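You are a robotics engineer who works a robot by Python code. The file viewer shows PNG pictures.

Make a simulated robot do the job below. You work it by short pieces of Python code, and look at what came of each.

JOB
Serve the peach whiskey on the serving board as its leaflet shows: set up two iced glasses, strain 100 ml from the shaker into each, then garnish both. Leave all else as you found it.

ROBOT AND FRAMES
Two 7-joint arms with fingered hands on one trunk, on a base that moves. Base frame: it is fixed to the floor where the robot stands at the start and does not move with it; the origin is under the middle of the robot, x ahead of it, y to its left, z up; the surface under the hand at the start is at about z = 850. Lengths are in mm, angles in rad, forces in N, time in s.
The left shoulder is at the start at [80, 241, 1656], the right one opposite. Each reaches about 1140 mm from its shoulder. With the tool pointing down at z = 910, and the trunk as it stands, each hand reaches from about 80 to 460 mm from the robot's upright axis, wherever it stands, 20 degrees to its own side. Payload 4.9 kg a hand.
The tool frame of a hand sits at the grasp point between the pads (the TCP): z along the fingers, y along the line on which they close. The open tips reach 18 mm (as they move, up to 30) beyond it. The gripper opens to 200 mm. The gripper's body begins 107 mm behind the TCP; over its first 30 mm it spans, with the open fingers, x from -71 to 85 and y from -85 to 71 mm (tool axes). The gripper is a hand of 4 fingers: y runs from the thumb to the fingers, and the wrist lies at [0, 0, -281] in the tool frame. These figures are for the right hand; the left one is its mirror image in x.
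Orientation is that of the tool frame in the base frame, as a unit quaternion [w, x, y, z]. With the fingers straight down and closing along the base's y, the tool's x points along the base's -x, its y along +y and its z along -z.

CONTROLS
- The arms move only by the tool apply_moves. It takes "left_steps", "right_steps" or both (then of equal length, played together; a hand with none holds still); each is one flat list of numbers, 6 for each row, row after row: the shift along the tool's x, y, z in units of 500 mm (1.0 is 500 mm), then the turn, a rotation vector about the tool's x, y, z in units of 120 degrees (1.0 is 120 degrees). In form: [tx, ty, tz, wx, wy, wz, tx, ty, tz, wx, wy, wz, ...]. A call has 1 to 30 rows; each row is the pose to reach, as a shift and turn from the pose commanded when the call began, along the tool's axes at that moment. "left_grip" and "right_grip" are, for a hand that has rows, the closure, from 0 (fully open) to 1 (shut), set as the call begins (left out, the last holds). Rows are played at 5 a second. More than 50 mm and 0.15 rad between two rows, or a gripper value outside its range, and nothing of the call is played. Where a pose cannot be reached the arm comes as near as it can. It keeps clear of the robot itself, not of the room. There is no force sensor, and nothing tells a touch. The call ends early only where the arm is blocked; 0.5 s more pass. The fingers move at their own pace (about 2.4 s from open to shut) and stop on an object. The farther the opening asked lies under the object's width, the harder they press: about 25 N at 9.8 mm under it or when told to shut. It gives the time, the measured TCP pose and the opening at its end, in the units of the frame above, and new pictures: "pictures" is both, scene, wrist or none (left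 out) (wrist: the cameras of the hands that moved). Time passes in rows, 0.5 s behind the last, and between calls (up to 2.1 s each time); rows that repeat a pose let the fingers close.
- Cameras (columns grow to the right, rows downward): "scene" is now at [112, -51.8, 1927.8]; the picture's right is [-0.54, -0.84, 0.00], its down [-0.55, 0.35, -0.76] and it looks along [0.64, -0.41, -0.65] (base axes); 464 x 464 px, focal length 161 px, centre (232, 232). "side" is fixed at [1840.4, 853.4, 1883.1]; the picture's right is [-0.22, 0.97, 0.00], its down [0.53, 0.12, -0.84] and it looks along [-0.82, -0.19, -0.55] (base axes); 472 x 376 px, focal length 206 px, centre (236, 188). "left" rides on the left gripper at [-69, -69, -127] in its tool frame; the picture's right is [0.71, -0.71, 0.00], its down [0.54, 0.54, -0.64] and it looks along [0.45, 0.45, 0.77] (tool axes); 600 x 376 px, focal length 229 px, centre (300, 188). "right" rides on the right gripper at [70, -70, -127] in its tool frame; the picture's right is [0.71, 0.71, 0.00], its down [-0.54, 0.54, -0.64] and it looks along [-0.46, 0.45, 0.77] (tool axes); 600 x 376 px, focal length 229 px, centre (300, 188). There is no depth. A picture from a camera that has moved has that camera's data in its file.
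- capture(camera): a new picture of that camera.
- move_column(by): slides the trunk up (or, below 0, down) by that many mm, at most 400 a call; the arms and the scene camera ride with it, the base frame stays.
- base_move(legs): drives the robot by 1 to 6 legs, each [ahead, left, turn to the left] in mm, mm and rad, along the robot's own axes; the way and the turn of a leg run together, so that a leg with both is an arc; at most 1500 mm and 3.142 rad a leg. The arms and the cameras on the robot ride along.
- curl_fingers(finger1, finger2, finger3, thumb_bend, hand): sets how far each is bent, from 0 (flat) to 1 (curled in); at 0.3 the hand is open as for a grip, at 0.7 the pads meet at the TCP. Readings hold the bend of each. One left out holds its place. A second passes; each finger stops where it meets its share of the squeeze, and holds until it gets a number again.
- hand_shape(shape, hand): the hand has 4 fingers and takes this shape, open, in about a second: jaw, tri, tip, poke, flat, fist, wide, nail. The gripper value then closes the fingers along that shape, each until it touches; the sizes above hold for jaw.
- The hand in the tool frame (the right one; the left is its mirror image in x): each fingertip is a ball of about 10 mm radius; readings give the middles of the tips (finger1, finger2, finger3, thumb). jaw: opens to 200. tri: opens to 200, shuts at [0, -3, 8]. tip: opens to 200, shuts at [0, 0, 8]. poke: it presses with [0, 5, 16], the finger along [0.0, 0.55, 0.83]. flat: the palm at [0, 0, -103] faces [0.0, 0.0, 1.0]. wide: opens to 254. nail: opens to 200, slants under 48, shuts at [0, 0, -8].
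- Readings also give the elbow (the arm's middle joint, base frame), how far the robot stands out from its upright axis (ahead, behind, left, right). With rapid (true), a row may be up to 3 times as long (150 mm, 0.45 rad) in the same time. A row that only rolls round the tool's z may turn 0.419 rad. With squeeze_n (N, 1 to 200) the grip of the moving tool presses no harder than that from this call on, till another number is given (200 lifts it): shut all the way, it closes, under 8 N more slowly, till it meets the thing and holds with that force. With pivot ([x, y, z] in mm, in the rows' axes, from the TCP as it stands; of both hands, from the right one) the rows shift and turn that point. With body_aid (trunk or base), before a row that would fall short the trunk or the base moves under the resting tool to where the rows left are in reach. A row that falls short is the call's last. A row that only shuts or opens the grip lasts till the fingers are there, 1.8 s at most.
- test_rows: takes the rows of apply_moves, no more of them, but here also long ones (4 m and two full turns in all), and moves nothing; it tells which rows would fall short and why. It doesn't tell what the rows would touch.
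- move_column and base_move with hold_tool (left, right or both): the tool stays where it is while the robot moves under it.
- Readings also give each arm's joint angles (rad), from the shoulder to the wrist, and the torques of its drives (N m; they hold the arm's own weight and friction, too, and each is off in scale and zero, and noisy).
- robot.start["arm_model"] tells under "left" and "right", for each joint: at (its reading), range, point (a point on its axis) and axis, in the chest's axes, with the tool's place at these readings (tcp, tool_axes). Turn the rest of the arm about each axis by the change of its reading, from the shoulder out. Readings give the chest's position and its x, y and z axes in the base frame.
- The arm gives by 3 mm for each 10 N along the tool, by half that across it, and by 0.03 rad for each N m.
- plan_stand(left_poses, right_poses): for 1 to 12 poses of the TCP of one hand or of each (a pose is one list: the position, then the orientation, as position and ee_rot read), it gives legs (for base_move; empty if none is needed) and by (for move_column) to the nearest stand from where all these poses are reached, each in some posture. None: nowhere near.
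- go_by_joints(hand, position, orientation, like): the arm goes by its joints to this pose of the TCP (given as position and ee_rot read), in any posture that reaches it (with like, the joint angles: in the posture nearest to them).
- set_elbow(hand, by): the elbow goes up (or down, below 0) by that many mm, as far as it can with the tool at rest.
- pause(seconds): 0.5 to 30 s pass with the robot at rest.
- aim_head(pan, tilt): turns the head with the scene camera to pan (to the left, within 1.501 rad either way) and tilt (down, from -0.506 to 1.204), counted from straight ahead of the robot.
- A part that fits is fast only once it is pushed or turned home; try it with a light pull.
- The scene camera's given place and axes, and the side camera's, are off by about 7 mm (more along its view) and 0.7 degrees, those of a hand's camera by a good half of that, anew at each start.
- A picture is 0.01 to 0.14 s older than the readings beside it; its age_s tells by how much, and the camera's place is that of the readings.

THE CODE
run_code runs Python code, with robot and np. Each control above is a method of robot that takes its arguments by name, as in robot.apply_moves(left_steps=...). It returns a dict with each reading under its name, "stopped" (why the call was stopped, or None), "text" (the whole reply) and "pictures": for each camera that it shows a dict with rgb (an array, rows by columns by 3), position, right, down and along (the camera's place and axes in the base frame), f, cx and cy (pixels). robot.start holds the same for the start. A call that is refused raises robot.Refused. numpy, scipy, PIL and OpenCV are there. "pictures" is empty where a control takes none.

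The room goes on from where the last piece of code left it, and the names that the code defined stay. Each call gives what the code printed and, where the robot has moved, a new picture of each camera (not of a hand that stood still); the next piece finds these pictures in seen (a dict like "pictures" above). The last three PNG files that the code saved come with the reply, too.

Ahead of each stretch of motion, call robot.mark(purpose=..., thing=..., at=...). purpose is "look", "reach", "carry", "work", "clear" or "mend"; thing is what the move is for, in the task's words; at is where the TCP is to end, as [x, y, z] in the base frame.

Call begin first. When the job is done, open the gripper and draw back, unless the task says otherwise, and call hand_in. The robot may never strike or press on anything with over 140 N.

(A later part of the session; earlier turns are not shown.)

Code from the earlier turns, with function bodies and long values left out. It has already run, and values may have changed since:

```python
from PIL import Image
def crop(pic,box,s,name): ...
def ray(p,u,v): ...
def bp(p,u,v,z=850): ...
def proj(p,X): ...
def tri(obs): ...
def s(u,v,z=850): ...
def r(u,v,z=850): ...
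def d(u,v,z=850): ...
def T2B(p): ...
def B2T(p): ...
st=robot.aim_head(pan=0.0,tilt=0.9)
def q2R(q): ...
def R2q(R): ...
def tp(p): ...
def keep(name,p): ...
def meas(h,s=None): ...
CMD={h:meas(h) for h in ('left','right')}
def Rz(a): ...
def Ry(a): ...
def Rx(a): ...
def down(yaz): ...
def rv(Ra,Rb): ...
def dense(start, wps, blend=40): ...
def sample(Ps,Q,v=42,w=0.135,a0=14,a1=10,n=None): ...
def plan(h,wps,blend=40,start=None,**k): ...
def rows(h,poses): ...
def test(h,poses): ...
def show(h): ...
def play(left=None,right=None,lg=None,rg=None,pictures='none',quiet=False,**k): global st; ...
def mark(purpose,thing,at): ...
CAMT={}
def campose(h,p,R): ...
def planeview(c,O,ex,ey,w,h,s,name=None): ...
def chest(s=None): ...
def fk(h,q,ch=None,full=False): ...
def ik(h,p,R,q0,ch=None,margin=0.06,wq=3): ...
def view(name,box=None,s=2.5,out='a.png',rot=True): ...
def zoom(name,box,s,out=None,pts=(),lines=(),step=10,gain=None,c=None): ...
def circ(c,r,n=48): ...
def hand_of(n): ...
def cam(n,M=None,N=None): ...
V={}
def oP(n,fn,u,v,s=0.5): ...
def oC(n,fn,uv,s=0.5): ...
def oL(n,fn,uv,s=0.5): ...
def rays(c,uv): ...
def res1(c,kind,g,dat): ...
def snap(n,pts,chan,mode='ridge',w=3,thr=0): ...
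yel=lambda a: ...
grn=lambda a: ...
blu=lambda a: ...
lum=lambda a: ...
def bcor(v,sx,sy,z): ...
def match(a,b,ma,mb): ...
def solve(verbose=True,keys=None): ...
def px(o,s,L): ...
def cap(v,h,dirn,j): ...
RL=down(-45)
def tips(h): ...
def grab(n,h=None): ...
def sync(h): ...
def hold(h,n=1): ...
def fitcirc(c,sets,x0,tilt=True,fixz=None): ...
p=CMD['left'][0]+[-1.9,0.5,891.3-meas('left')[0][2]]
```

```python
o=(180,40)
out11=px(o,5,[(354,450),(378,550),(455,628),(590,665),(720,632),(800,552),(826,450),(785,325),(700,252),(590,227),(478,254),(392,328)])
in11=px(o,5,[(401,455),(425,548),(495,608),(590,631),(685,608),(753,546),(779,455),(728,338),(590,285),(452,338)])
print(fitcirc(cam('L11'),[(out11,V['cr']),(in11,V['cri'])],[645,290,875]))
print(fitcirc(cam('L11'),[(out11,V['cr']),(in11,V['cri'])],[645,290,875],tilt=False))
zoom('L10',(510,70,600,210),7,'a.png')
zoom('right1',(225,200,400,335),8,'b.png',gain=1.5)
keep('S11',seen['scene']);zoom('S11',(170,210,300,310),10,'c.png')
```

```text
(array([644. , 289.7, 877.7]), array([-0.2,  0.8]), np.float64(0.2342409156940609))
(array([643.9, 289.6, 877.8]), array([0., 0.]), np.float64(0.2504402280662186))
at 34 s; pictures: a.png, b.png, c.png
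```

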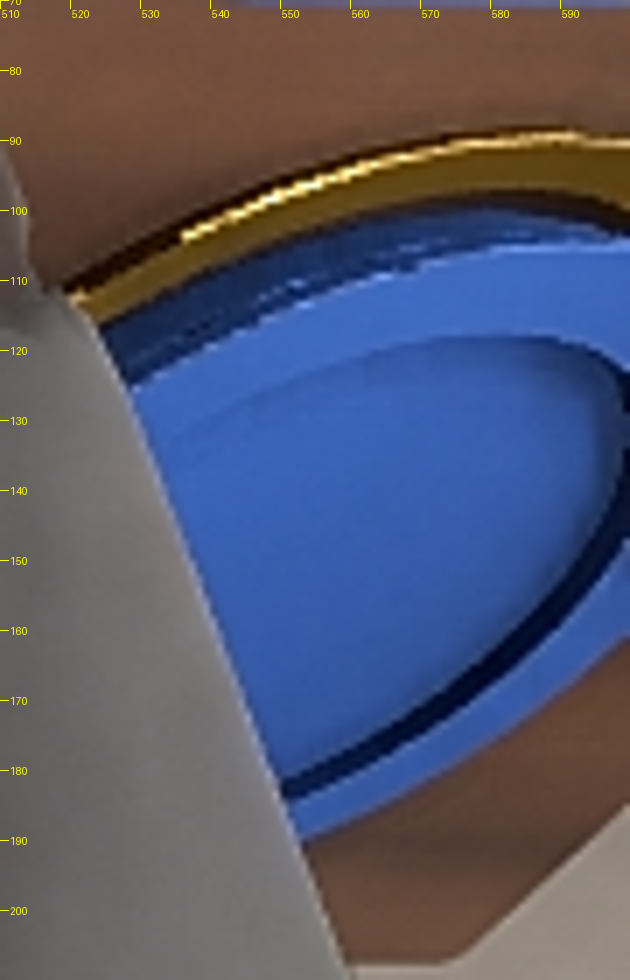

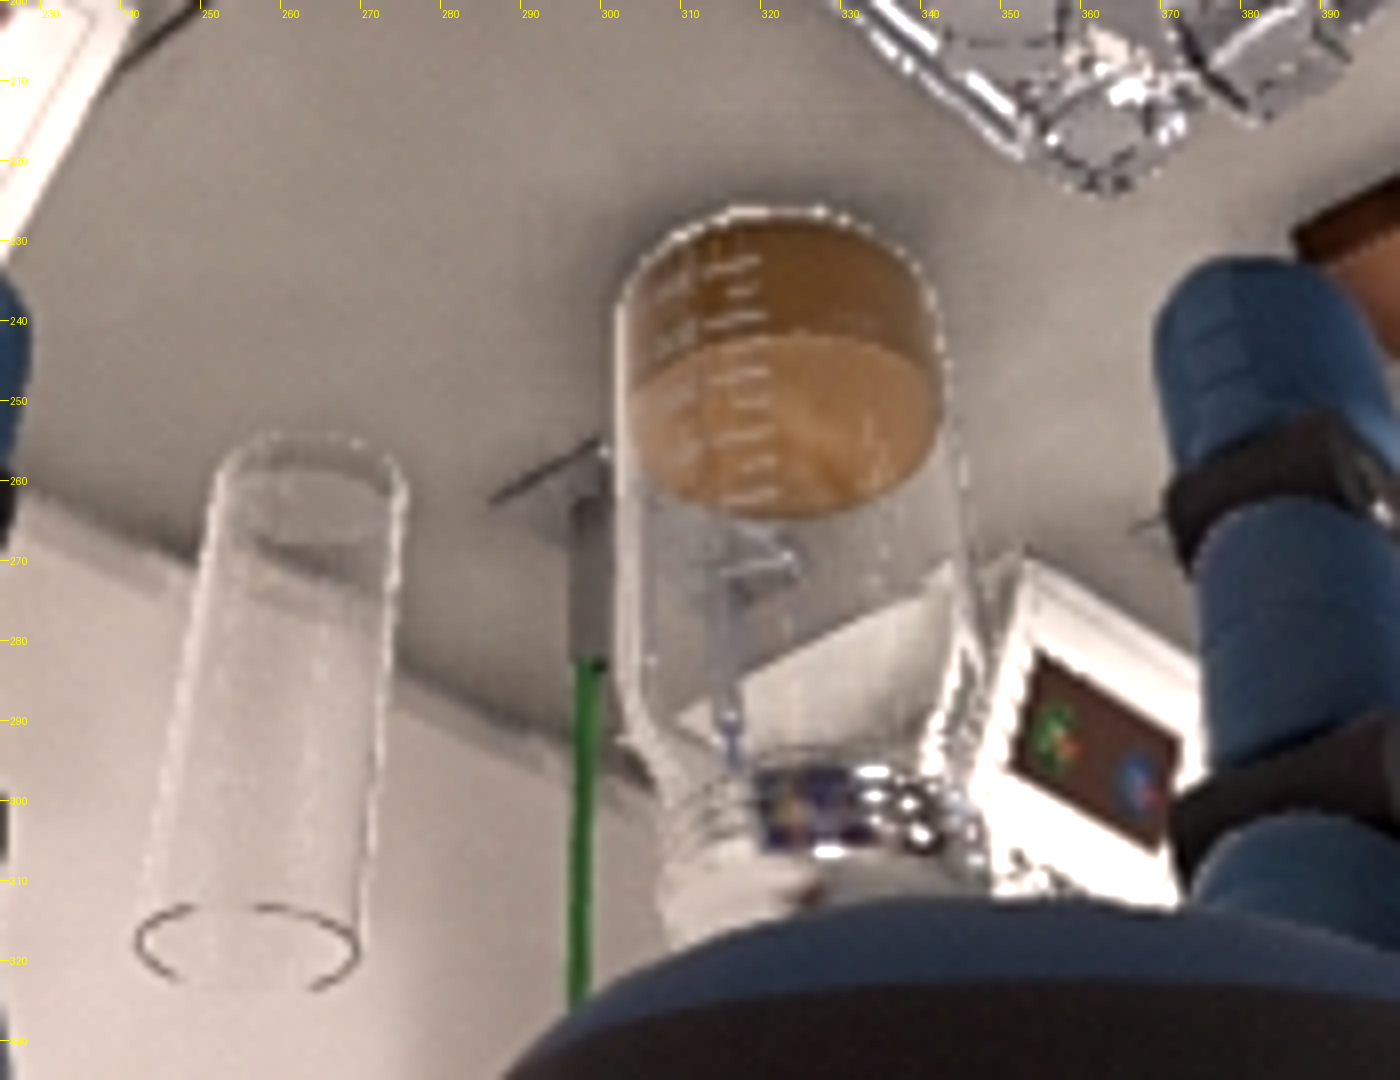

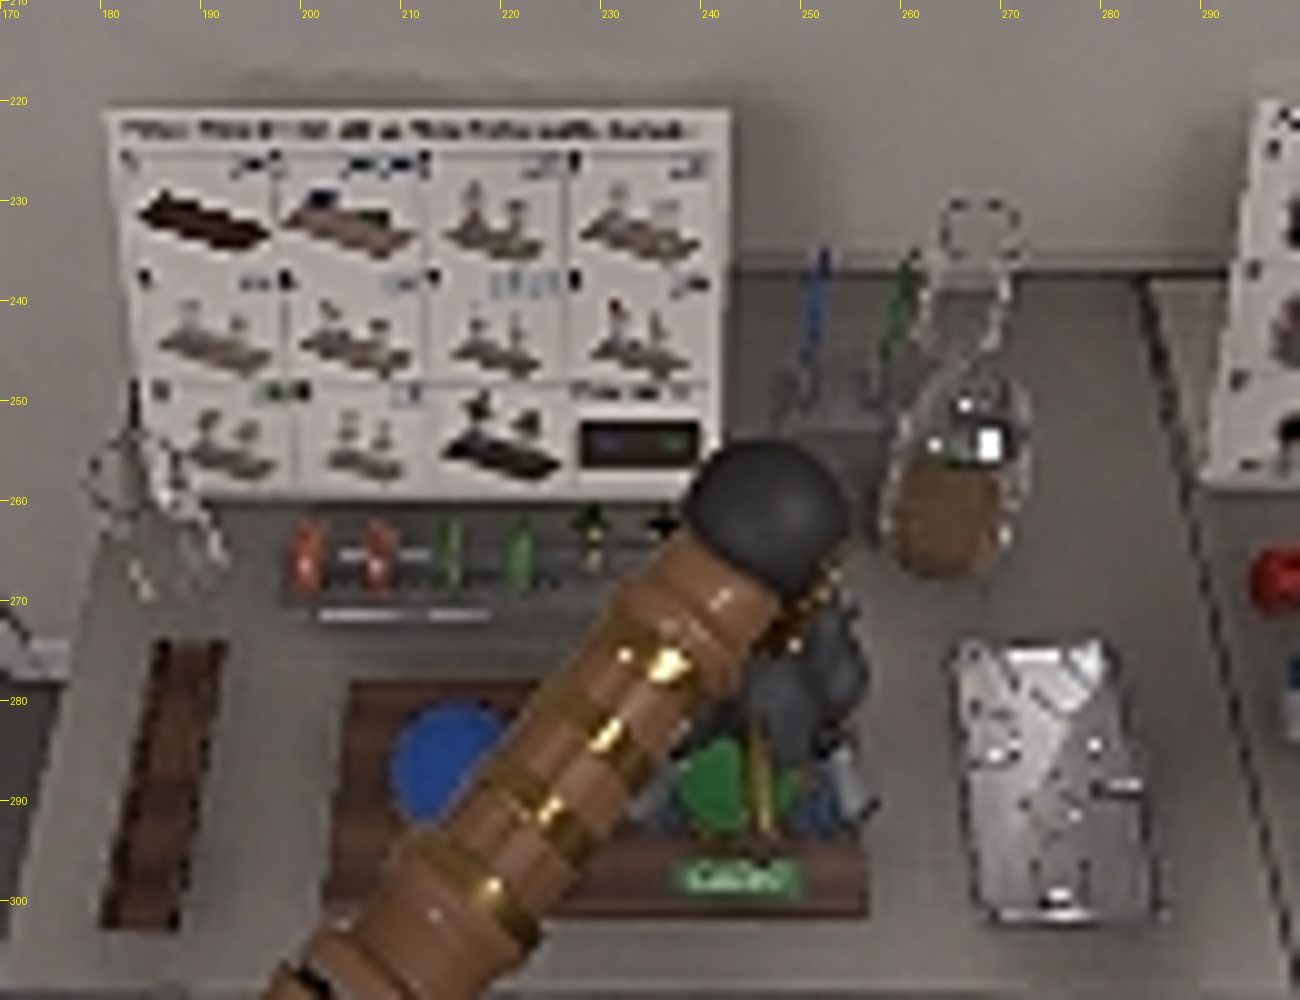

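```python
def arc(c,r,a0,a1,n=40): t=np.radians(np.linspace(a0,a1,n));return np.array(c,float)+r*np.stack([np.cos(t),np.sin(t),0*t],1)
for n,C,ch in (('L8',[645.6,470.3,878.9],blu),('L11',[643.9,289.6,877.8],grn)):
    far=snap(n,circ(C,V['cr'],90),ch,'out',w=2,thr=5);c=cam(n)
    a=np.degrees(np.arctan2(*(np.array([bp(c,*q,C[2]) for q in far])-C)[:,[1,0]].T));far=far[abs(a)<100]
    inn=snap(n,circ(C,V['cri'],90),lum,'in',w=1.5,thr=1)
    a=np.degrees(np.arctan2(*(np.array([bp(c,*q,C[2]) for q in inn])-C)[:,[1,0]].T));inn=inn[abs(a)<80]
    near=snap(n,circ(C,V['cri'],90),lum,'in',w=1.5,thr=1)
    a=np.degrees(np.arctan2(*(np.array([bp(c,*q,C[2]) for q in near])-C)[:,[1,0]].T));near=near[abs(a)>110]
    print(n,len(far),len(inn),len(near),fitcirc(c,[(far,V['cr']),(np.r_[inn,near],V['cri'])],C))
    ro=snap(n,circ([C[0],V['rLy'] if n=='L8' else V['rRy'],871],46.2,90),lambda a:a[...,1]-a[...,2],'out',w=2.5,thr=3)
    a=np.degrees(np.arctan2(*(np.array([bp(c,*q,871) for q in ro])-C)[:,[1,0]].T));ro=ro[abs(a)>70]
    print('   ring',len(ro),fitcirc(c,[(ro,46.0)],C,tilt=False))
zoom('L9',(0,10,80,190),6,'a.png')
```

```text
L8 50 39 35 (array([646. , 470.3, 878.1]), array([ 0.5, -0.3]), np.float64(0.12753678965880252))
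   ring 54 (array([645.2, 469.1, 870.7]), array([0., 0.]), np.float64(0.25500285257857774))
L11 49 39 35 (array([644.6, 289.6, 876.3]), array([-0.4, -0. ]), np.float64(0.11894286246616191))
   ring 55 (array([644.8, 289.6, 869.4]), array([0., 0.]), np.float64(0.2029196067453366))
at 34 s; pictures: a.png
```

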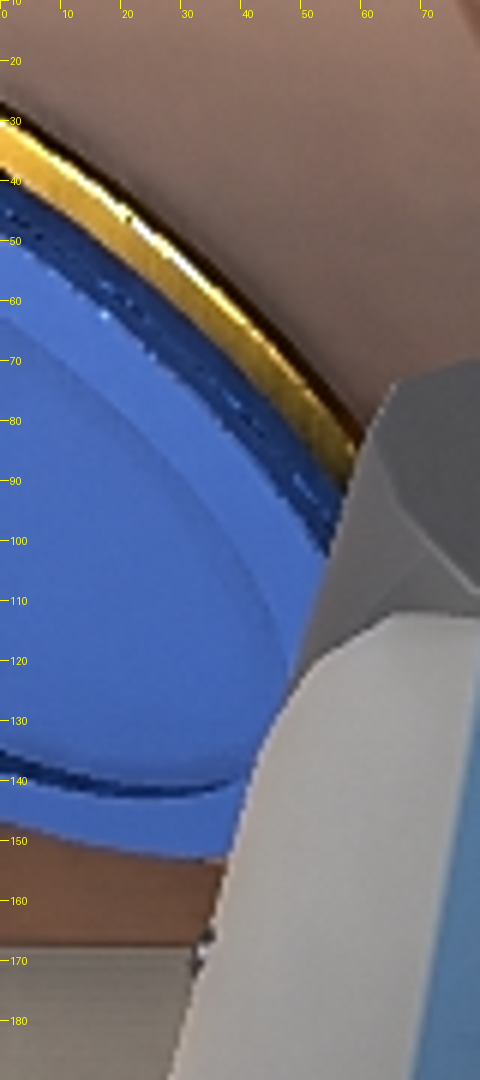

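```python
o=(225,200)
V.update(g2x=980,g2y=90,sx=825,sy=125,sr=45,sri=43,sl=890)
oC('right1',lambda v:(v['g2x'],v['g2y'],v['g1z'],v['g1r']),px(o,8,[(138,942),(152,917),(190,907),(260,906),(320,917),(357,950),(345,975),(315,989),(175,979)]))
oC('right1',lambda v:(v['g2x'],v['g2y'],v['zt']+1,v['g1r']),px(o,8,[(217,480),(245,445),(275,436),(350,438),(395,460),(405,490)]),0.8)
oC('right1',lambda v:(v['sx'],v['sy'],v['zt']+1,v['sr']),px(o,8,[(618,310),(640,270),(690,230),(750,210),(825,210),(890,245),(930,290)]),0.8)
oC('right1',lambda v:(v['sx'],v['sy'],v['sl'],v['sri']),px(o,8,[(631,410),(660,365),(720,340),(790,333),(870,345),(925,375),(943,410),(910,478),(850,510),(780,519),(700,505),(650,465)]))
o=(200,150)
oC('right0',lambda v:(v['sx'],v['sy'],v['zt']+1,v['sr']),px(o,7,[(122,440),(168,388),(225,368),(293,366),(360,388),(405,430)]),0.8)
oC('right0',lambda v:(v['sx'],v['sy'],v['sl'],v['sri']),px(o,7,[(105,530),(150,487),(240,467),(320,478),(385,515),(405,560),(375,630),(320,662),(260,670),(205,660)]))
o=(180,80)
oC('L9',lambda v:(v['g1x'],v['g1y'],v['zt']+1,v['g1r']),px(o,4,[(435,565),(462,530),(500,511),(545,505),(600,519),(630,540)]),0.8)
solve(keys=['g','s','z'])
ims=[zoom('L11',(140,200,300,330),6),zoom('L2',(100,20,200,200),5),zoom('L10',(140,220,300,330),6)]
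W=Image.new('RGB',(1460,1440));W.paste(ims[0],(0,0));W.paste(ims[1],(960,0));W.paste(ims[2],(0,780));W.save('a.png')
zoom('right1',(225,200,400,335),6,'b.png',lines=[circ([V['sx'],V['sy'],z],r_) for z,r_ in ((V['sl'],V['sri']),(980,45),(1020,25))],c=cam('right1'))
```

```text
resid Ltool p [488.3  22.2] 0.99
  resid Ltool p [402.5 258.8] 1.11
cost 61.4 mount {'left': array([-0.1,  1. , 11.1, -7.9, -1. , -2.5]), 'right': array([ 2.6, -2.7,  1. ,  2.2, -1.3, -3.7])} sd [0.3 1.2 1.3 1.8 1.9 1.3 0.4 1.2 1.5 1.7 2.  1.6]
zt=850.5±1.7  zb=867.2±1.7  g1x=795.1±1.4  g1y=679.0±0.6  g1z=989.6±1.6  g1r=29.2±0.4  g2x=991.8±2.5  g2y=101.5±1.9  sx=829.1±1.3  sy=139.3±1.9  sr=45.3±1.2  sri=43.4±0.5  sl=889.6±2.2
at 34 s; pictures: a.png, b.png
```

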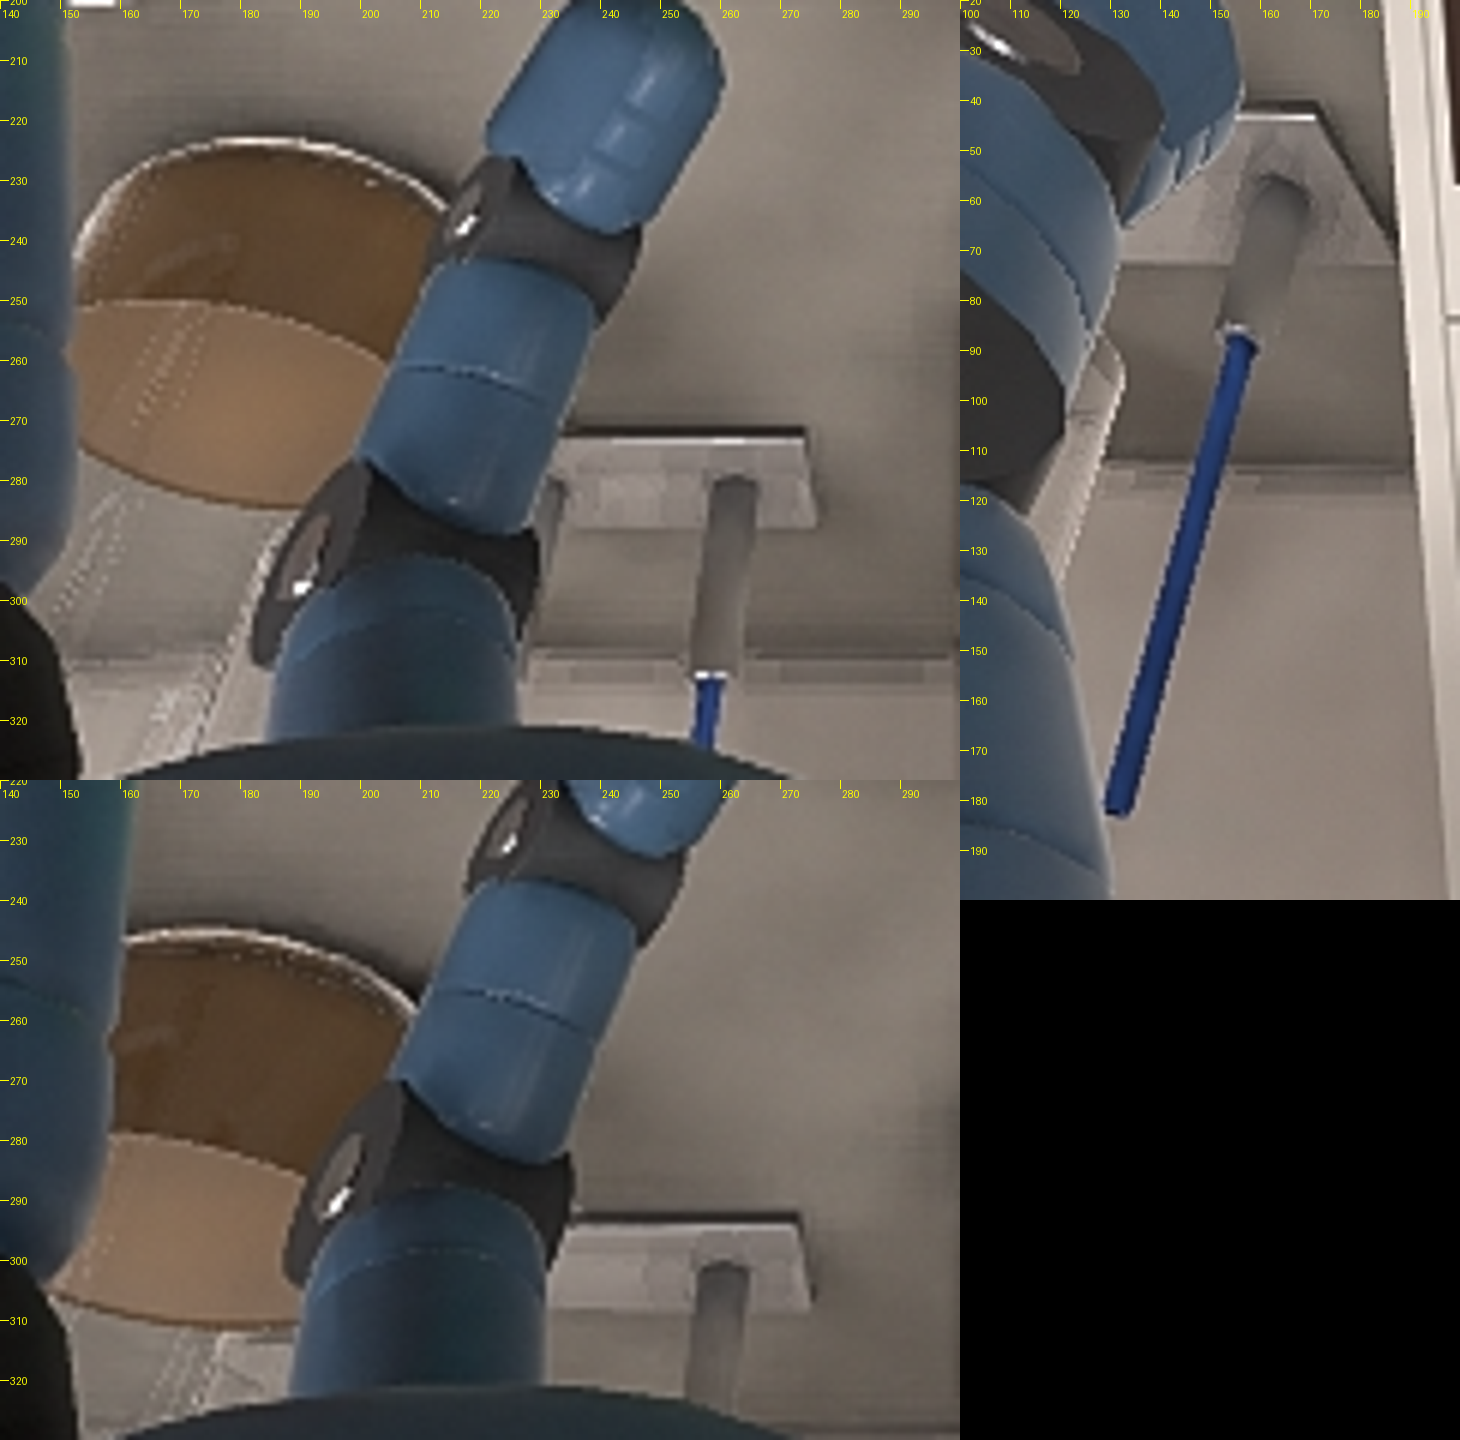

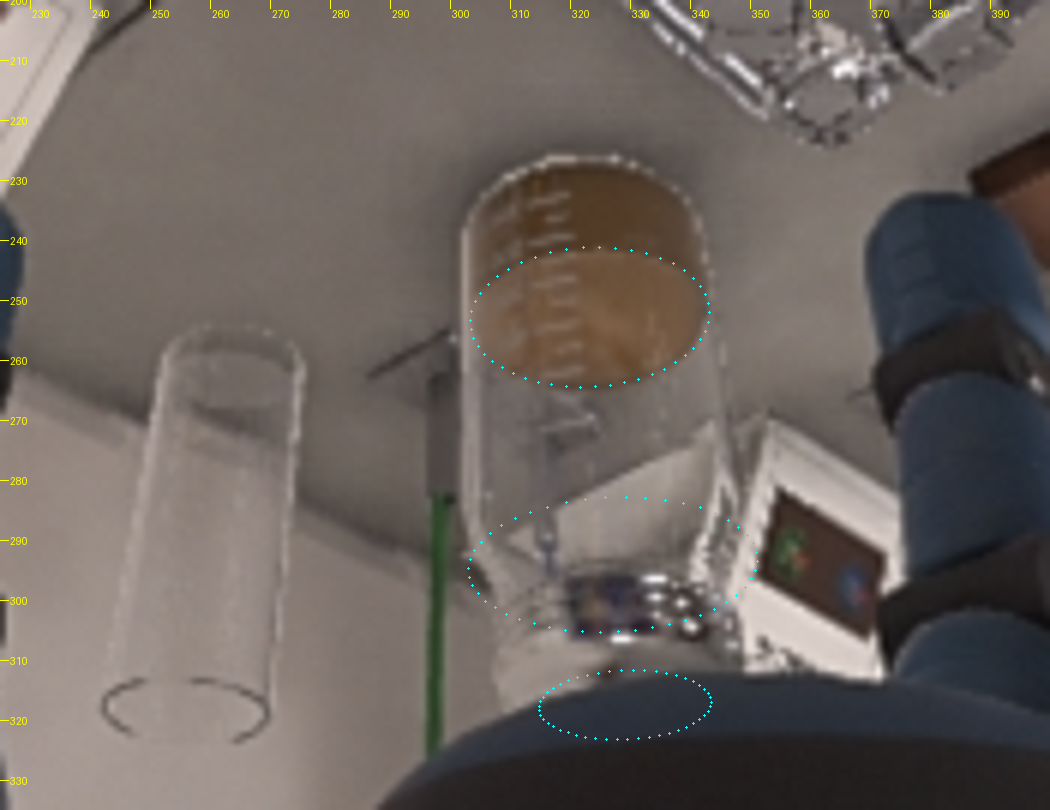

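```python
RR=down(45)
def plan2(wl,wr,**k):
    a=plan('left',wl,**k);b=plan('right',wr,**k);n=max(len(a),len(b))
    return plan('left',wl,n=n,**k),plan('right',wr,n=n,**k)
def test2(a,b):
    n=max(len(a),len(b));a=a+[a[-1]]*(n-len(a));b=b+[b[-1]]*(n-len(b))
    ii=[int(i) for i in np.linspace(0,n-1,min(n,30))]
    o=robot.test_rows(left_steps=rows('left',[a[i] for i in ii]),right_steps=rows('right',[b[i] for i in ii]));print(o['text']);return o
sync('right')
pl=np.array([V['g1x'],V['g1y'],1022.]);pr=np.array([850,85,1095.])
a,b=plan2([(np.array([665,400,1020.]),RL),(pl+[-20,-40,18],RL),(pl,RL)],[(np.array([730,-30,1105.]),Ry(-6)@down(62)),(pr,Ry(-12)@RR)],blend=50)
o=test2(a,b);print(len(a))
if o['text'].count('every row')>=1 and 'short' not in o['text']:
    mark('reach','glasses',pl)
    play(a,b,lg=0.56,rg=0.56,pictures='wrist');grab('L12');grab('R12')
    zoom('L12',(180,20,420,260),5,'a.png',lines=[circ([V['g1x'],V['g1y'],V['g1z']],V['g1r']),circ([V['g1x'],V['g1y'],V['zt']],V['g1r'])],c=cam('L12'))
    zoom('R12',(170,0,430,320),4.5,'b.png',lines=[circ([V['g2x'],V['g2y'],V['g1z']],V['g1r'])],c=cam('R12'))
```

```text
every row is in reach
left fingertips at the last pose, as now bent (base frame): [[984.0, 47.0, 1014.0], [1052.0, -4.0, 1014.0], [1102.0, 62.0, 1014.0], [1036.0, 113.0, 1015.0]]
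right fingertips at the last pose, as now bent (base frame): [[715.0, -343.0, 1073.0], [834.0, -434.0, 1105.0], [741.0, -557.0, 1105.0], [620.0, -465.0, 1073.0]]
14
left at [ 793.7  679.4 1021.8] err [-1.4  0.4 -0.2] rot err(deg) [0.1 0.1 0.1] open 86.6 jaw q [0.17, 0.25, -0.03, 1.6, 0.01, -1.84, -0.94] elbow [ 386.8  615.8 1233.9] t 38.1
right at [ 849.    86.5 1097.5] err [-1.   1.5  2.5] rot err(deg) [-0.1  0.   0.1] open 87.4 jaw q [0.11, 0.26, -0.07, 1.76, 0.02, -1.8, -0.81] elbow [ 392.9   97.2 1233.4] t 38.1
at 38 s; pictures: scene, right, left, side, a.png, b.png
```

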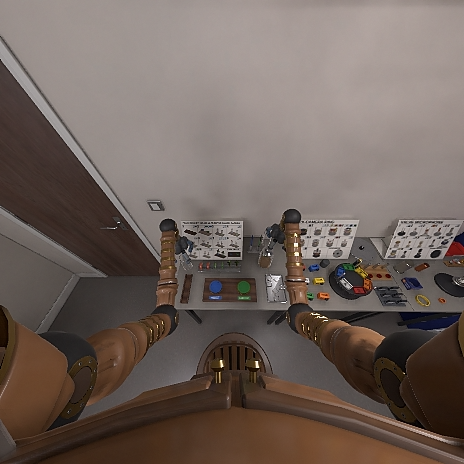

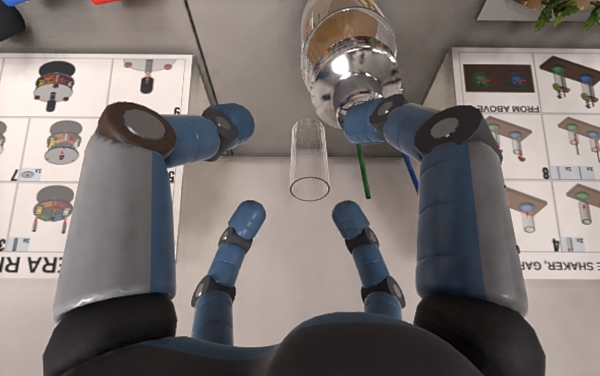

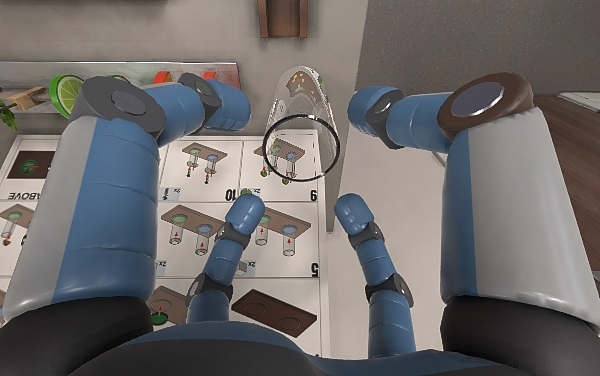

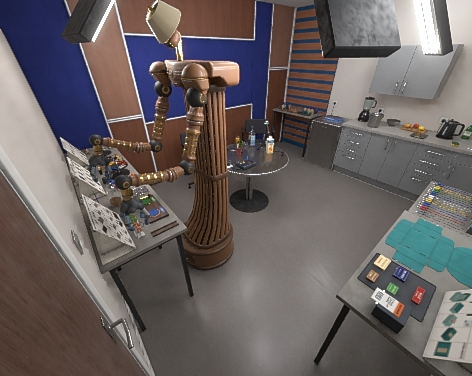

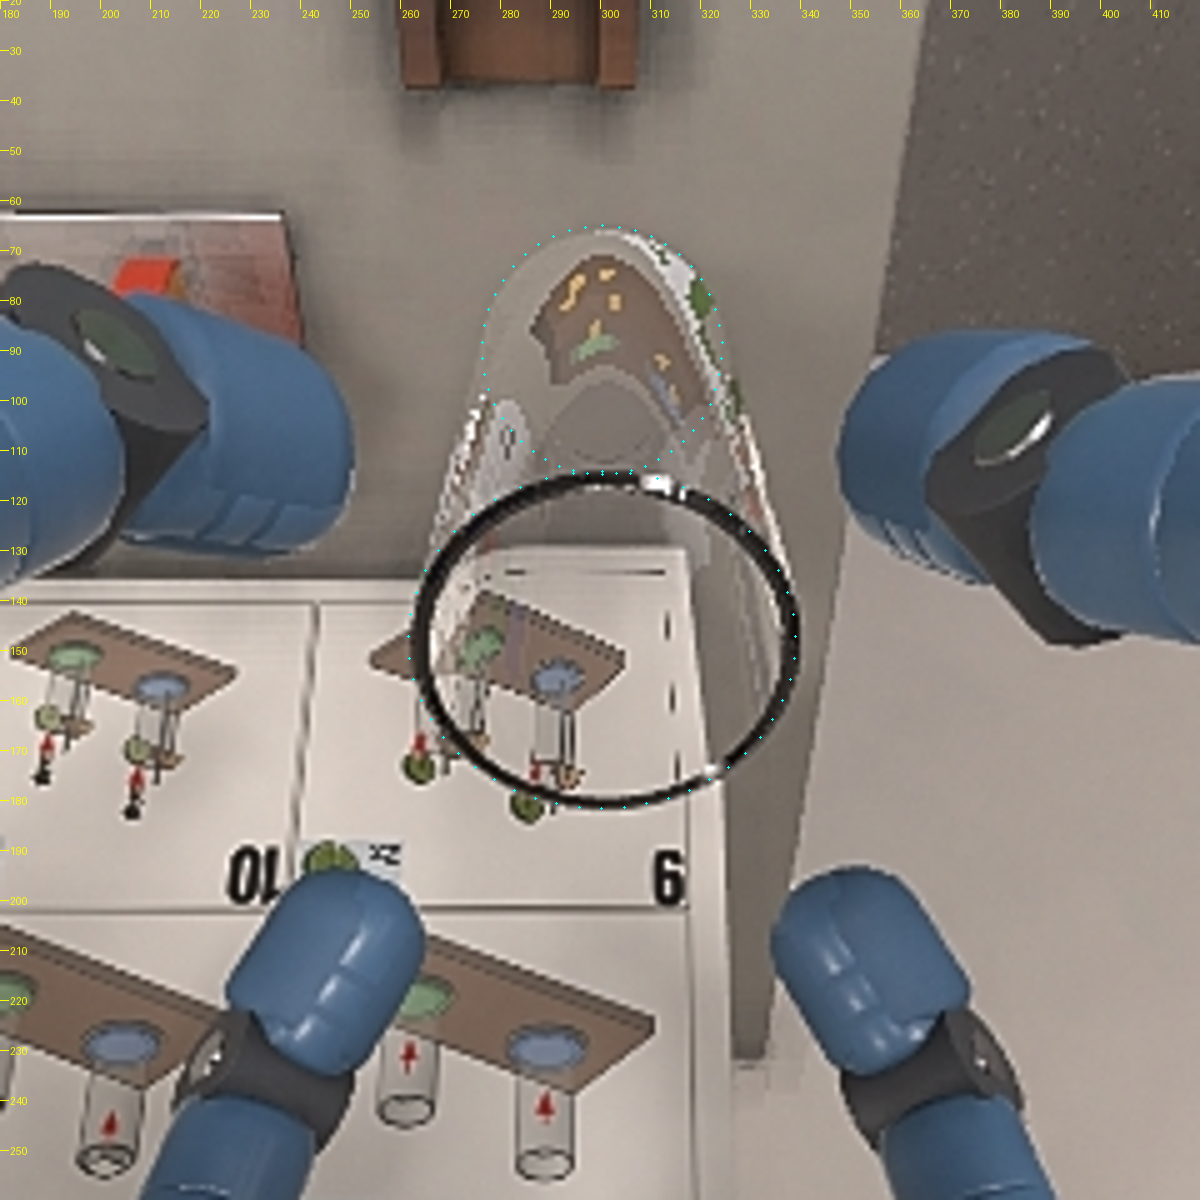

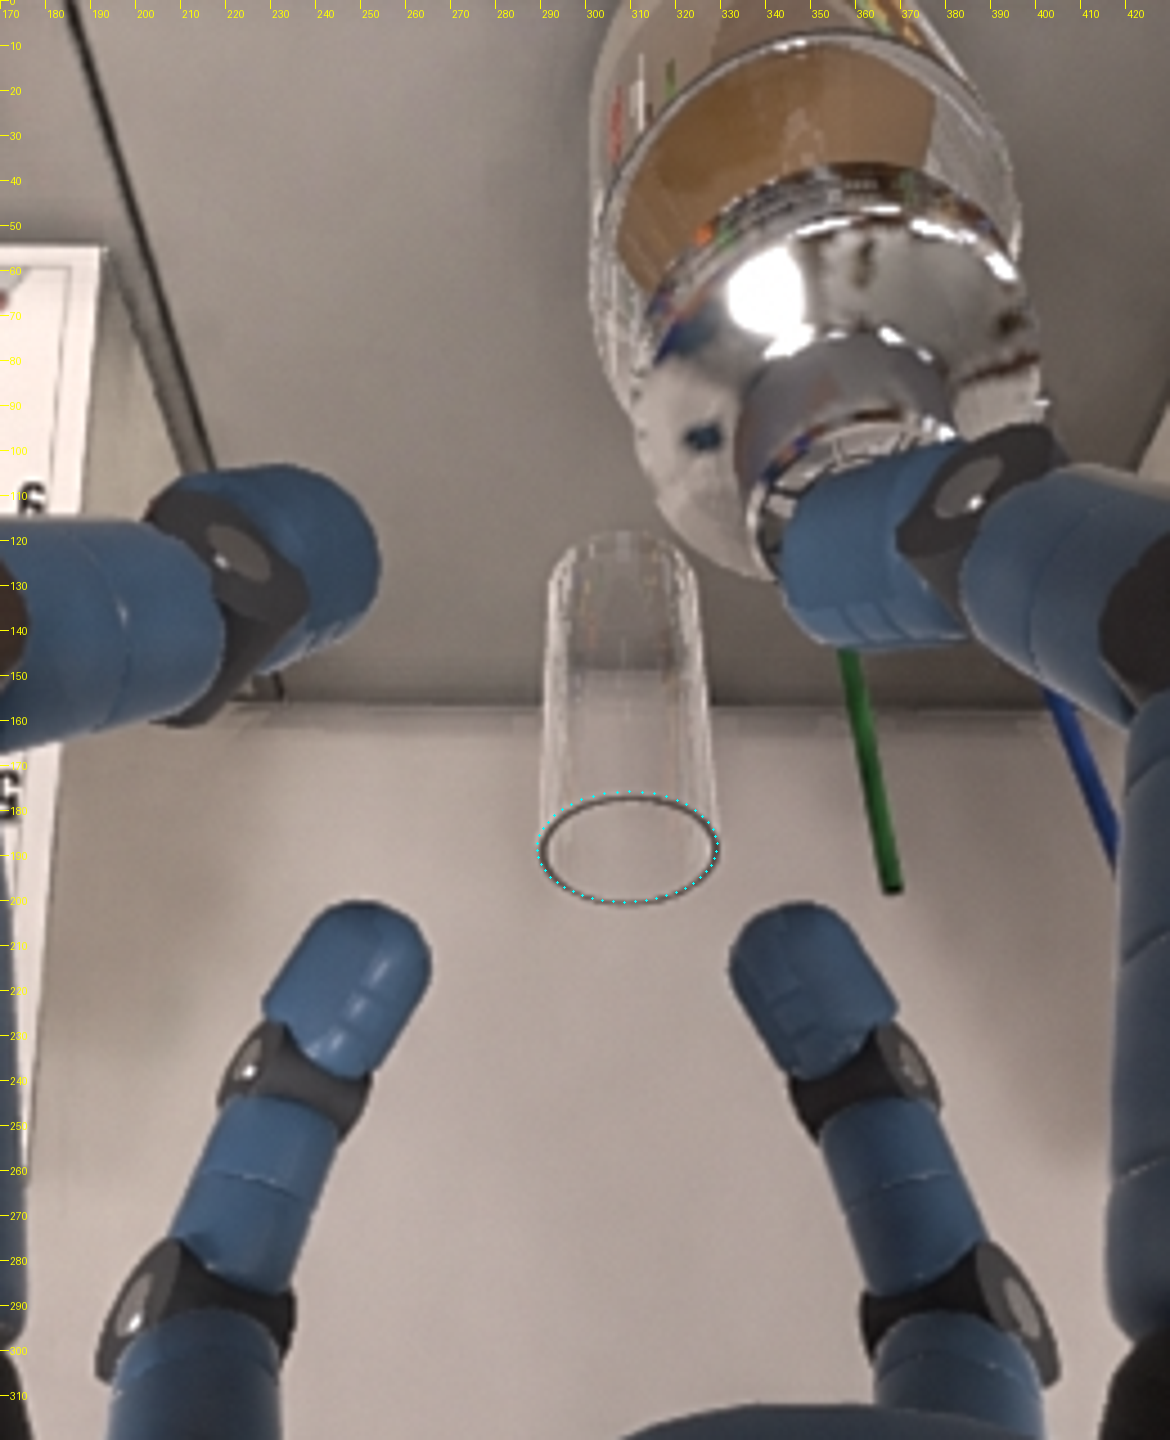

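```python
o=(180,20)
V['gro']=29.2;V['gri']=27
oC('L12',lambda v:(v['g1x'],v['g1y'],v['g1z'],v['gro']),px(o,5,[(412,640),(440,553),(510,492),(605,470),(700,490),(775,555),(801,640),(770,735),(690,792),(605,810),(515,790),(440,730)]))
oC('L12',lambda v:(v['g1x'],v['g1y'],v['g1z'],v['gri']),px(o,5,[(430,640),(455,563),(520,507),(605,487),(692,505),(760,563),(784,640),(757,725),(683,780),(605,798),(522,778),(453,722)]))
oP('L12',lambda v:[v['kx'],v['ky'],v['kz']],*px(o,5,(283,217)),0.7)
o=(170,0)
oC('R12',lambda v:(v['g2x'],v['g2y'],v['g1z'],v['g1r']),px(o,4.5,[(541,850),(565,812),(630,796),(695,812),(717,848),(695,885),(628,903),(562,886)]))
oC('R12',lambda v:(v['g2x'],v['g2y'],v['zt']+1,v['g1r']),px(o,4.5,[(549,580),(575,545),(622,530),(670,543),(697,580)]),0.8)
V.update(sbx=955,sby=232,sbz=1030,sgx=955,sgy=168,sgz=1030,tbx=955,tby=232,tgx=955,tgy=168,tz=915)
oP('R12',lambda v:[v['sgx'],v['sgy'],v['sgz']],*px(o,4.5,(892,888)))
oP('L2',lambda v:[v['sbx'],v['sby'],v['sbz']],100+(1117-960)/5,20+810/5)
oL('R12',lambda v:[[v['tgx'],v['tgy'],v['tz']],[v['sgx'],v['sgy'],v['sgz']]],px(o,4.5,[(848,652),(880,830)]))
oL('R12',lambda v:[[v['tbx'],v['tby'],v['tz']],[v['sbx'],v['sby'],v['sbz']]],px(o,4.5,[(1055,697),(1112,835)]))
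oP('L2',lambda v:[v['tbx'],v['tby'],v['tz']],100+(1240-960)/5,20+338/5)
oP('L11',lambda v:[v['tbx'],v['tby'],v['tz']],140+711/6,200+677/6)
oP('right1',lambda v:[v['tgx'],v['tgy'],v['tz']],225+590/8,200+660/8)
oL('right1',lambda v:[[v['tgx'],v['tgy'],v['tz']],[v['sgx'],v['sgy'],v['sgz']]],px((225,200),8,[(586,750),(577,1000)]))
oP('right0',lambda v:[v['tgx'],v['tgy'],v['tz']],150+157/4,130+490/4,0.8)
oL('right0',lambda v:[[v['tgx'],v['tgy'],v['tz']],[v['sgx'],v['sgy'],v['sgz']]],px((150,130),4,[(120,572),(80,655)]),0.8)
solve(keys=['g','s','t','z'])
print('back edge',bp(cam('R12'),260,156.5,850.5),bp(cam('L11'),280,308.5,850.5),bp(cam('L2'),170,112.5,850.5))
zoom('R12',(285,0,415,150),9,'a.png',lines=[circ([V['sx'],V['sy'],z],r_) for z,r_ in ((975,45.3),(1000,35),(1035,20))],c=cam('R12'))
keep('D12',seen['side']);zoom('D12',(60,130,180,270),8,'b.png',pts=[[1060,y,850] for y in (720,400,100)]+[[1080,y,850] for y in (720,400,100)])
```

```text
resid Ltool p [488.3  22.2] 0.93
  resid Ltool p [402.5 258.8] 1.2
cost 67.8 mount {'left': array([-0.2,  1. , 10.7, -8.6, -0.4, -2.1]), 'right': array([ 2.5, -2.7,  0.2,  2.2, -1.2, -3.7])} sd [0.3 1.1 1.2 1.7 1.8 1.2 0.3 1.1 1.3 1.6 1.8 1.4]
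zt=850.6±1.6  zb=867.5±1.6  g1x=795.3±0.8  g1y=679.4±0.4  g1z=989.5±1.5  g1r=29.2±0.2  g2x=993.4±1.2  g2y=102.4±0.8  sx=829.2±1.2  sy=139.2±1.7  sr=45.3±1.2  sri=43.5±0.5  sl=889.9±2.1  gro=29.6±0.2  gri=27.0±0.2  sbx=936.0±1.2  sby=226.0±0.8  sbz=1043.6±1.7  sgx=935.1±2.9  sgy=165.0±1.5  sgz=1045.1±2.7  tbx=935.6±1.4  tby=225.7±0.9  tgx=933.7±1.8  tgy=168.8±1.5  tz=907.4±1.9
back edge [1060.5    3.8  850.5] [1061.1  249.3  850.5] [1062.   165.7  850.5]
at 38 s; pictures: a.png, b.png
```

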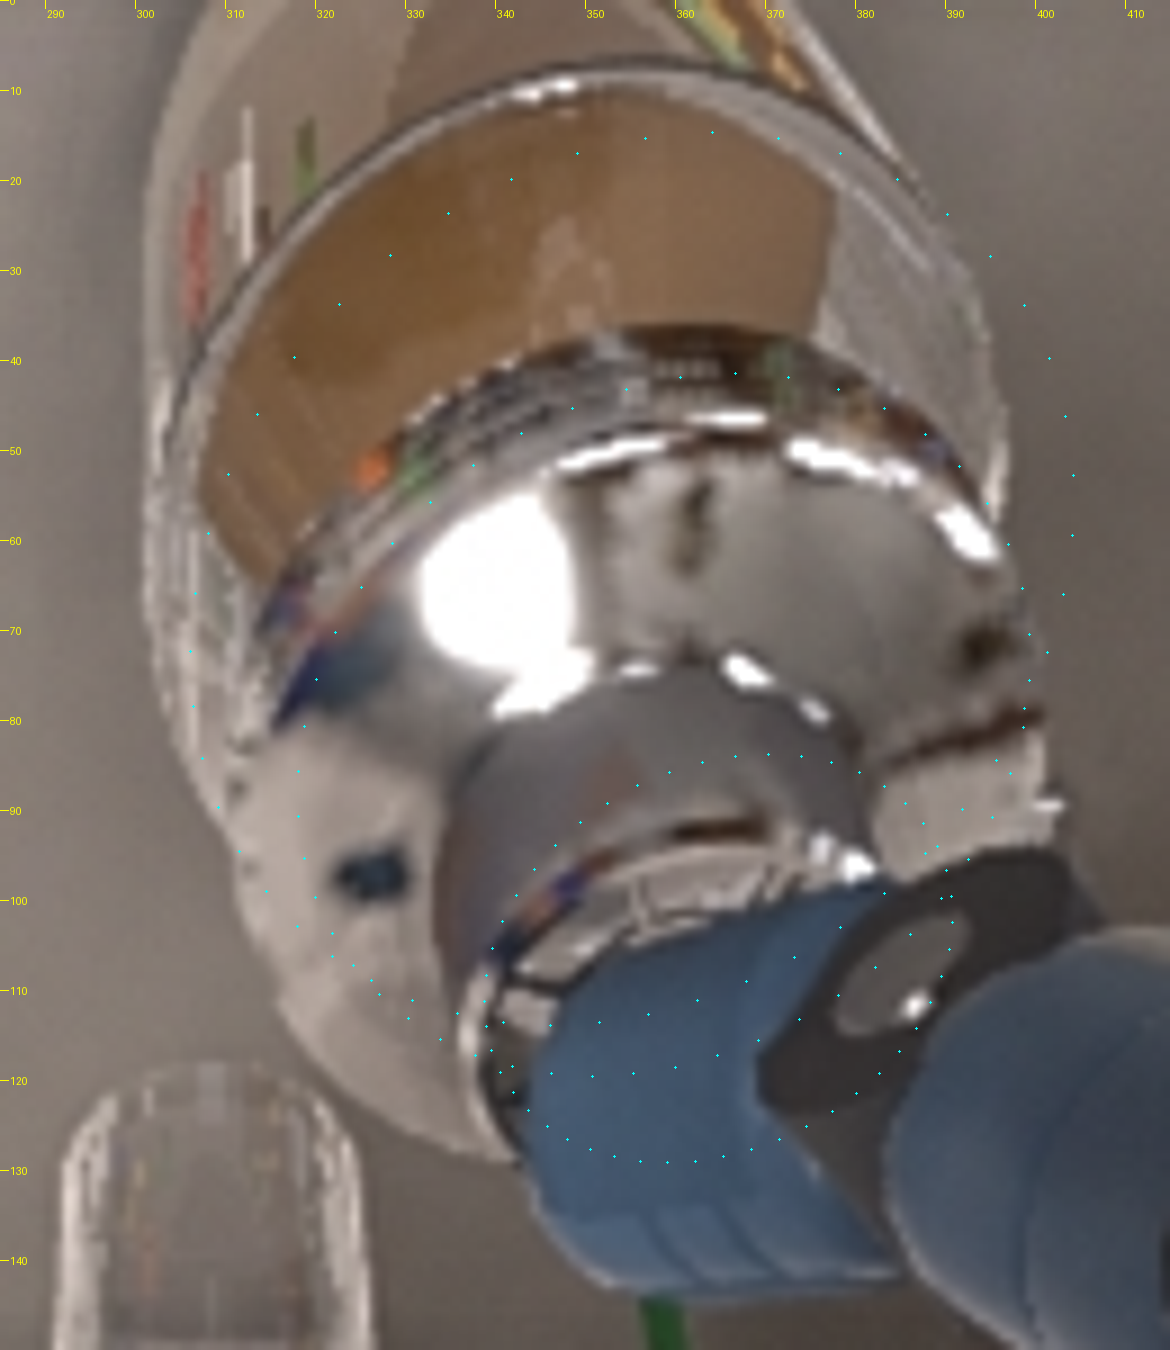

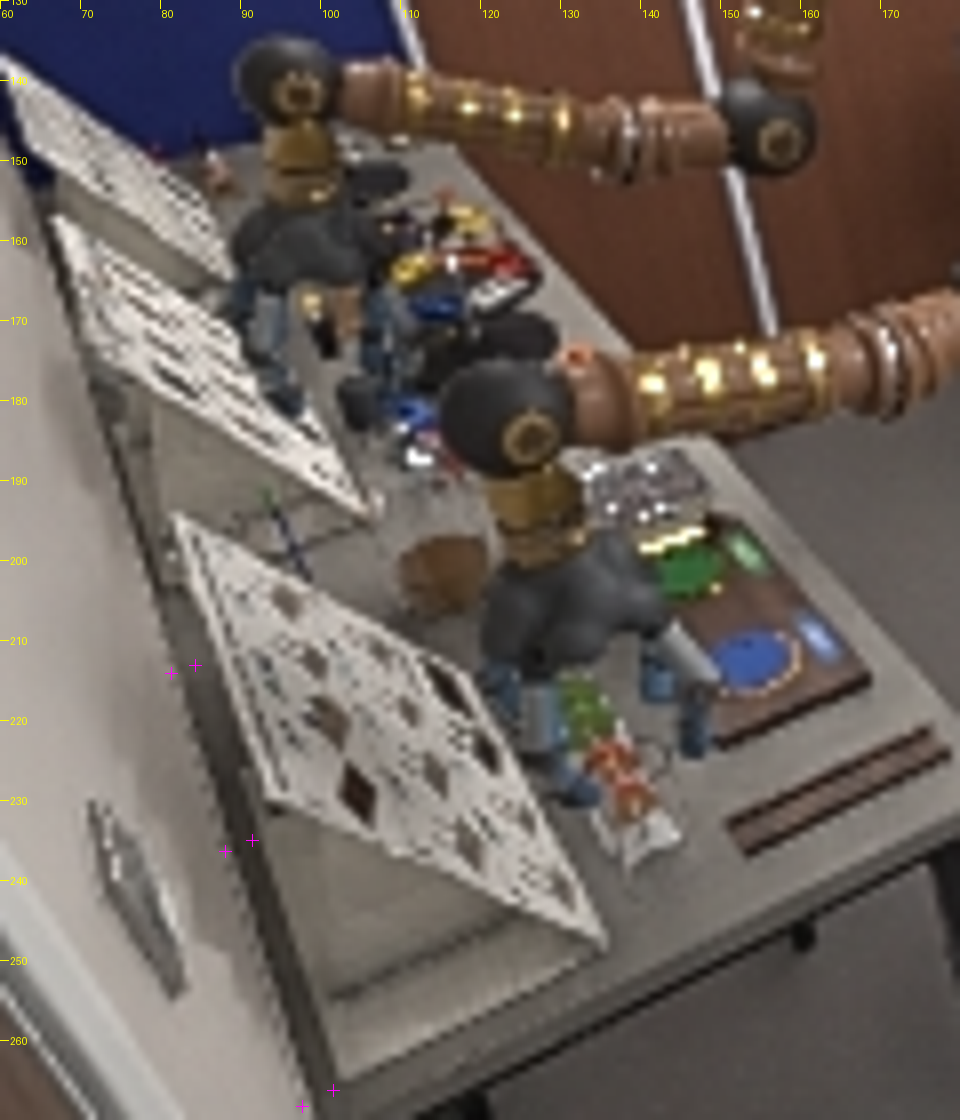

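```python
def toolcam(h): return cam('Ltool' if h=='left' else 'Rtool')
def fingerpt(h,dirn,u,v,w=10):
    c=toolcam(h);d=np.array(dirn+[0.]);side=np.array([-d[1],d[0],0]);side*=np.sign(side@CAMT[h][0])
    r_=rays(c,[u,v])[0];X=c['position']+r_*(w-c['position']@side)/(r_@side);return np.round([X@d,X[2]],1)
print('open 87',fingerpt('left',[-1,0],180+118/5,20+343/5,9.5),fingerpt('left',[-1,0],127,103,10.4),'thumb',fingerpt('left',[0,-1],180+1012/5,20+428/5,9.5),fingerpt('left',[0,-1],478,99,12))
print('open 76',fingerpt('left',[-1,0],180+170/5,80+85/5,9.5),fingerpt('left',[-1,0],143,110,10.4),'thumb',fingerpt('left',[0,-1],180+968/5,80+160/5,9.5),fingerpt('left',[0,-1],462,104,12))
print('open 100',fingerpt('left',[-1,0],180+58/5,40+205/5,9.5),fingerpt('left',[-1,0],114,97,10.4))
```

```text
open 87 [70.9 -9.7] [ 81.9 -50.7] thumb [ 62.8 -15.5] [ 83.2 -53.4]
open 76 [65.5 -9.6] [ 78.  -49.1] thumb [ 58.3 -14.9] [ 80.  -51.1]
open 100 [ 76.1 -11.4] [ 84.8 -51.7]
at 38 s; pictures: none, as the robot has not moved
```

```python
def finger_chain(rt,thumb=False):
    # tip centre radius -> points (r,z,radius)
    dj=np.interp(rt,[10,48,53.5,60,110],[32,65.5,71,76,105]);dz=np.interp(rt,[10,48,60,110],[-6,-9.6,-11.4,-17.5])
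    mj=np.interp(rt,[10,48,53.5,60,110,146],[55,78,82,85,92,105]);mz=np.interp(rt,[10,48,60,110],[-42,-49,-52,-56])
    return np.array([[rt,8,10.5],[dj-(6 if thumb and rt<100 else 0),dz-(5 if thumb and rt<100 else 0),12],[mj,mz,14],[57,-118,14]])
def hand_spheres(h,p,R,op,ops=None):
    out=[]
    for i,d in enumerate(([1,0],[0,1],[-1,0],[0,-1])):
        ch=finger_chain((op/2+10) if ops is None else ops[i],i==3)
        for a,b in zip(ch[:-1],ch[1:]):
            for t in np.linspace(0,1,6): q=a+(b-a)*t;out.append([d[0]*q[0],d[1]*q[0],q[1],q[2]])
    for a in np.radians(np.arange(0,360,30)):
        for z in (-121,-147): out.append([48*np.cos(a),48*np.sin(a),z,18])
    out.append([0,0,-121,18]);out.append(list(CAMT[h][0])+[20]);out+= [[0,0,z,42] for z in (-190,-230)]+[[0,0,-281,55]]
    o=np.array(out);return np.array(p)+o[:,:3]@R.T,o[:,3]
def dcyl(S,x,y,r,z1,z0=850):
    C,rad=S;dr=np.maximum(np.hypot(C[:,0]-x,C[:,1]-y)-r,0);dz=np.maximum(np.maximum(C[:,2]-z1,z0-C[:,2]),0);return (np.hypot(dr,dz)-rad).min()
def dshaker(S): return min(dcyl(S,V['sx'],V['sy'],46,975),dcyl(S,V['sx'],V['sy'],37,1005),dcyl(S,V['sx'],V['sy'],22,1030))
for tilt in (8,12,16):
    for rot in (10,15,20,25):
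        R=Ry(-tilt)@down(45+rot);p=np.array([V['g2x'],V['g2y'],964])-R@[0,0,8]
        cl=[]
        for dz in (0,20,40,60):
            S=hand_spheres('right',p+[0,0,dz],R,82);cl.append([1075-(S[0][:,0]+S[1]).max(),dcyl(S,V['sgx'],V['sgy']+1,3.5,1046),dshaker(S)])
        print(tilt,rot,np.min(cl,0),dcyl(hand_spheres('right',p,R,82),V['g2x'],V['g2y'],29.6,989.5).round(1))
```

```text
8 10 [10.6  5.3 41. ] 10.6
8 15 [ 6.9 12.  36.8] 10.5
8 20 [ 3.7 18.5 33.6] 10.5
8 25 [ 1.1 24.9 31.4] 10.5
12 10 [15.4  6.4 37.4] 10.2
12 15 [11.7 12.8 33.3] 10.1
12 20 [ 8.6 19.1 30.1] 10.0
12 25 [ 5.9 25.4 28. ] 9.9
16 10 [20.4  7.  33.6] 9.6
16 15 [16.8 13.3 29.7] 9.4
16 20 [13.7 19.4 26.6] 9.3
16 25 [11.1 23.3 24.5] 9.2
at 38 s; pictures: none, as the robot has not moved
```

```python
RG=Ry(-14)@down(62)
pg=np.array([V['g2x'],V['g2y'],964])-RG@[0,0,8]
pl=np.array([V['g1x'],V['g1y'],968.])
CMD['right']=(CMD['right'][0]+[-0.5,1,1.5],CMD['right'][1]);CMD['left']=(CMD['left'][0]+[-1,0.2,-0.3],CMD['left'][1])
a,b=plan2([(pl,RL)],[(pg+[-25,-12,118],RG),(pg+[0,0,95],RG),(pg+[0,0,58],RG)],blend=20)
print([np.round([1075-(S[0][:,0]+S[1]).max(),dcyl(S,V['sgx'],V['sgy']+1,3.5,1046),dshaker(S),dcyl(S,V['g2x'],V['g2y'],29.6,989.5)]).tolist() for S in [hand_spheres('right',*x,86) for x in b]])
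o=test2(a,b)
if 'short' not in o['text']:
    mark('reach','glasses',pg)
    play(a,b,rg=0.595,pictures='wrist');grab('L13');grab('R13')
    zoom('L13',(200,80,400,300),5,'a.png',lines=[circ([V['g1x'],V['g1y'],V['g1z']],V['gro']),circ([V['g1x'],V['g1y'],V['zt']],V['gro'])],c=cam('L13'))
    zoom('R13',(170,40,470,320),4.5,'b.png',lines=[circ([V['g2x'],V['g2y'],V['g1z']],V['gro'])],pts=[[V['sgx'],V['sgy'],V['sgz']]],c=cam('R13'))
```

```text
[[152.0, 61.0, 39.0, 115.0], [126.0, 50.0, 37.0, 105.0], [88.0, 46.0, 44.0, 94.0], [47.0, 45.0, 59.0, 85.0], [20.0, 28.0, 67.0, 60.0], [12.0, 16.0, 63.0, 39.0], [12.0, 15.0, 55.0, 26.0], [12.0, 15.0, 52.0, 20.0]]
every row is in reach
left fingertips at the last pose, as now bent (base frame): [[991.0, 47.0, 961.0], [1052.0, 2.0, 961.0], [1098.0, 61.0, 961.0], [1038.0, 108.0, 961.0]]
right fingertips at the last pose, as now bent (base frame): [[829.0, -475.0, 1011.0], [899.0, -500.0, 1028.0], [872.0, -571.0, 1034.0], [803.0, -546.0, 1016.0]]
left at [795.9 679.3 968.7] err [ 0.6 -0.1  0.7] rot err(deg) [0.1 0.1 0.1] open 86.6 jaw q [0.17, 0.24, -0.03, 1.49, 0.01, -1.72, -0.94] elbow [ 380.7  616.2 1232.9] t 40.2
right at [ 994.3  102.6 1029.7] err [ 2.8  0.2 -0.1] rot err(deg) [-0.   0.3  0.2] open 80.5 jaw q [0.1, 0.53, -0.13, 1.17, 0.06, -1.46, -1.05] elbow [ 506.4   93.9 1290.7] t 40.2
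at 40 s; pictures: scene, right, left, side, a.png, b.png
```

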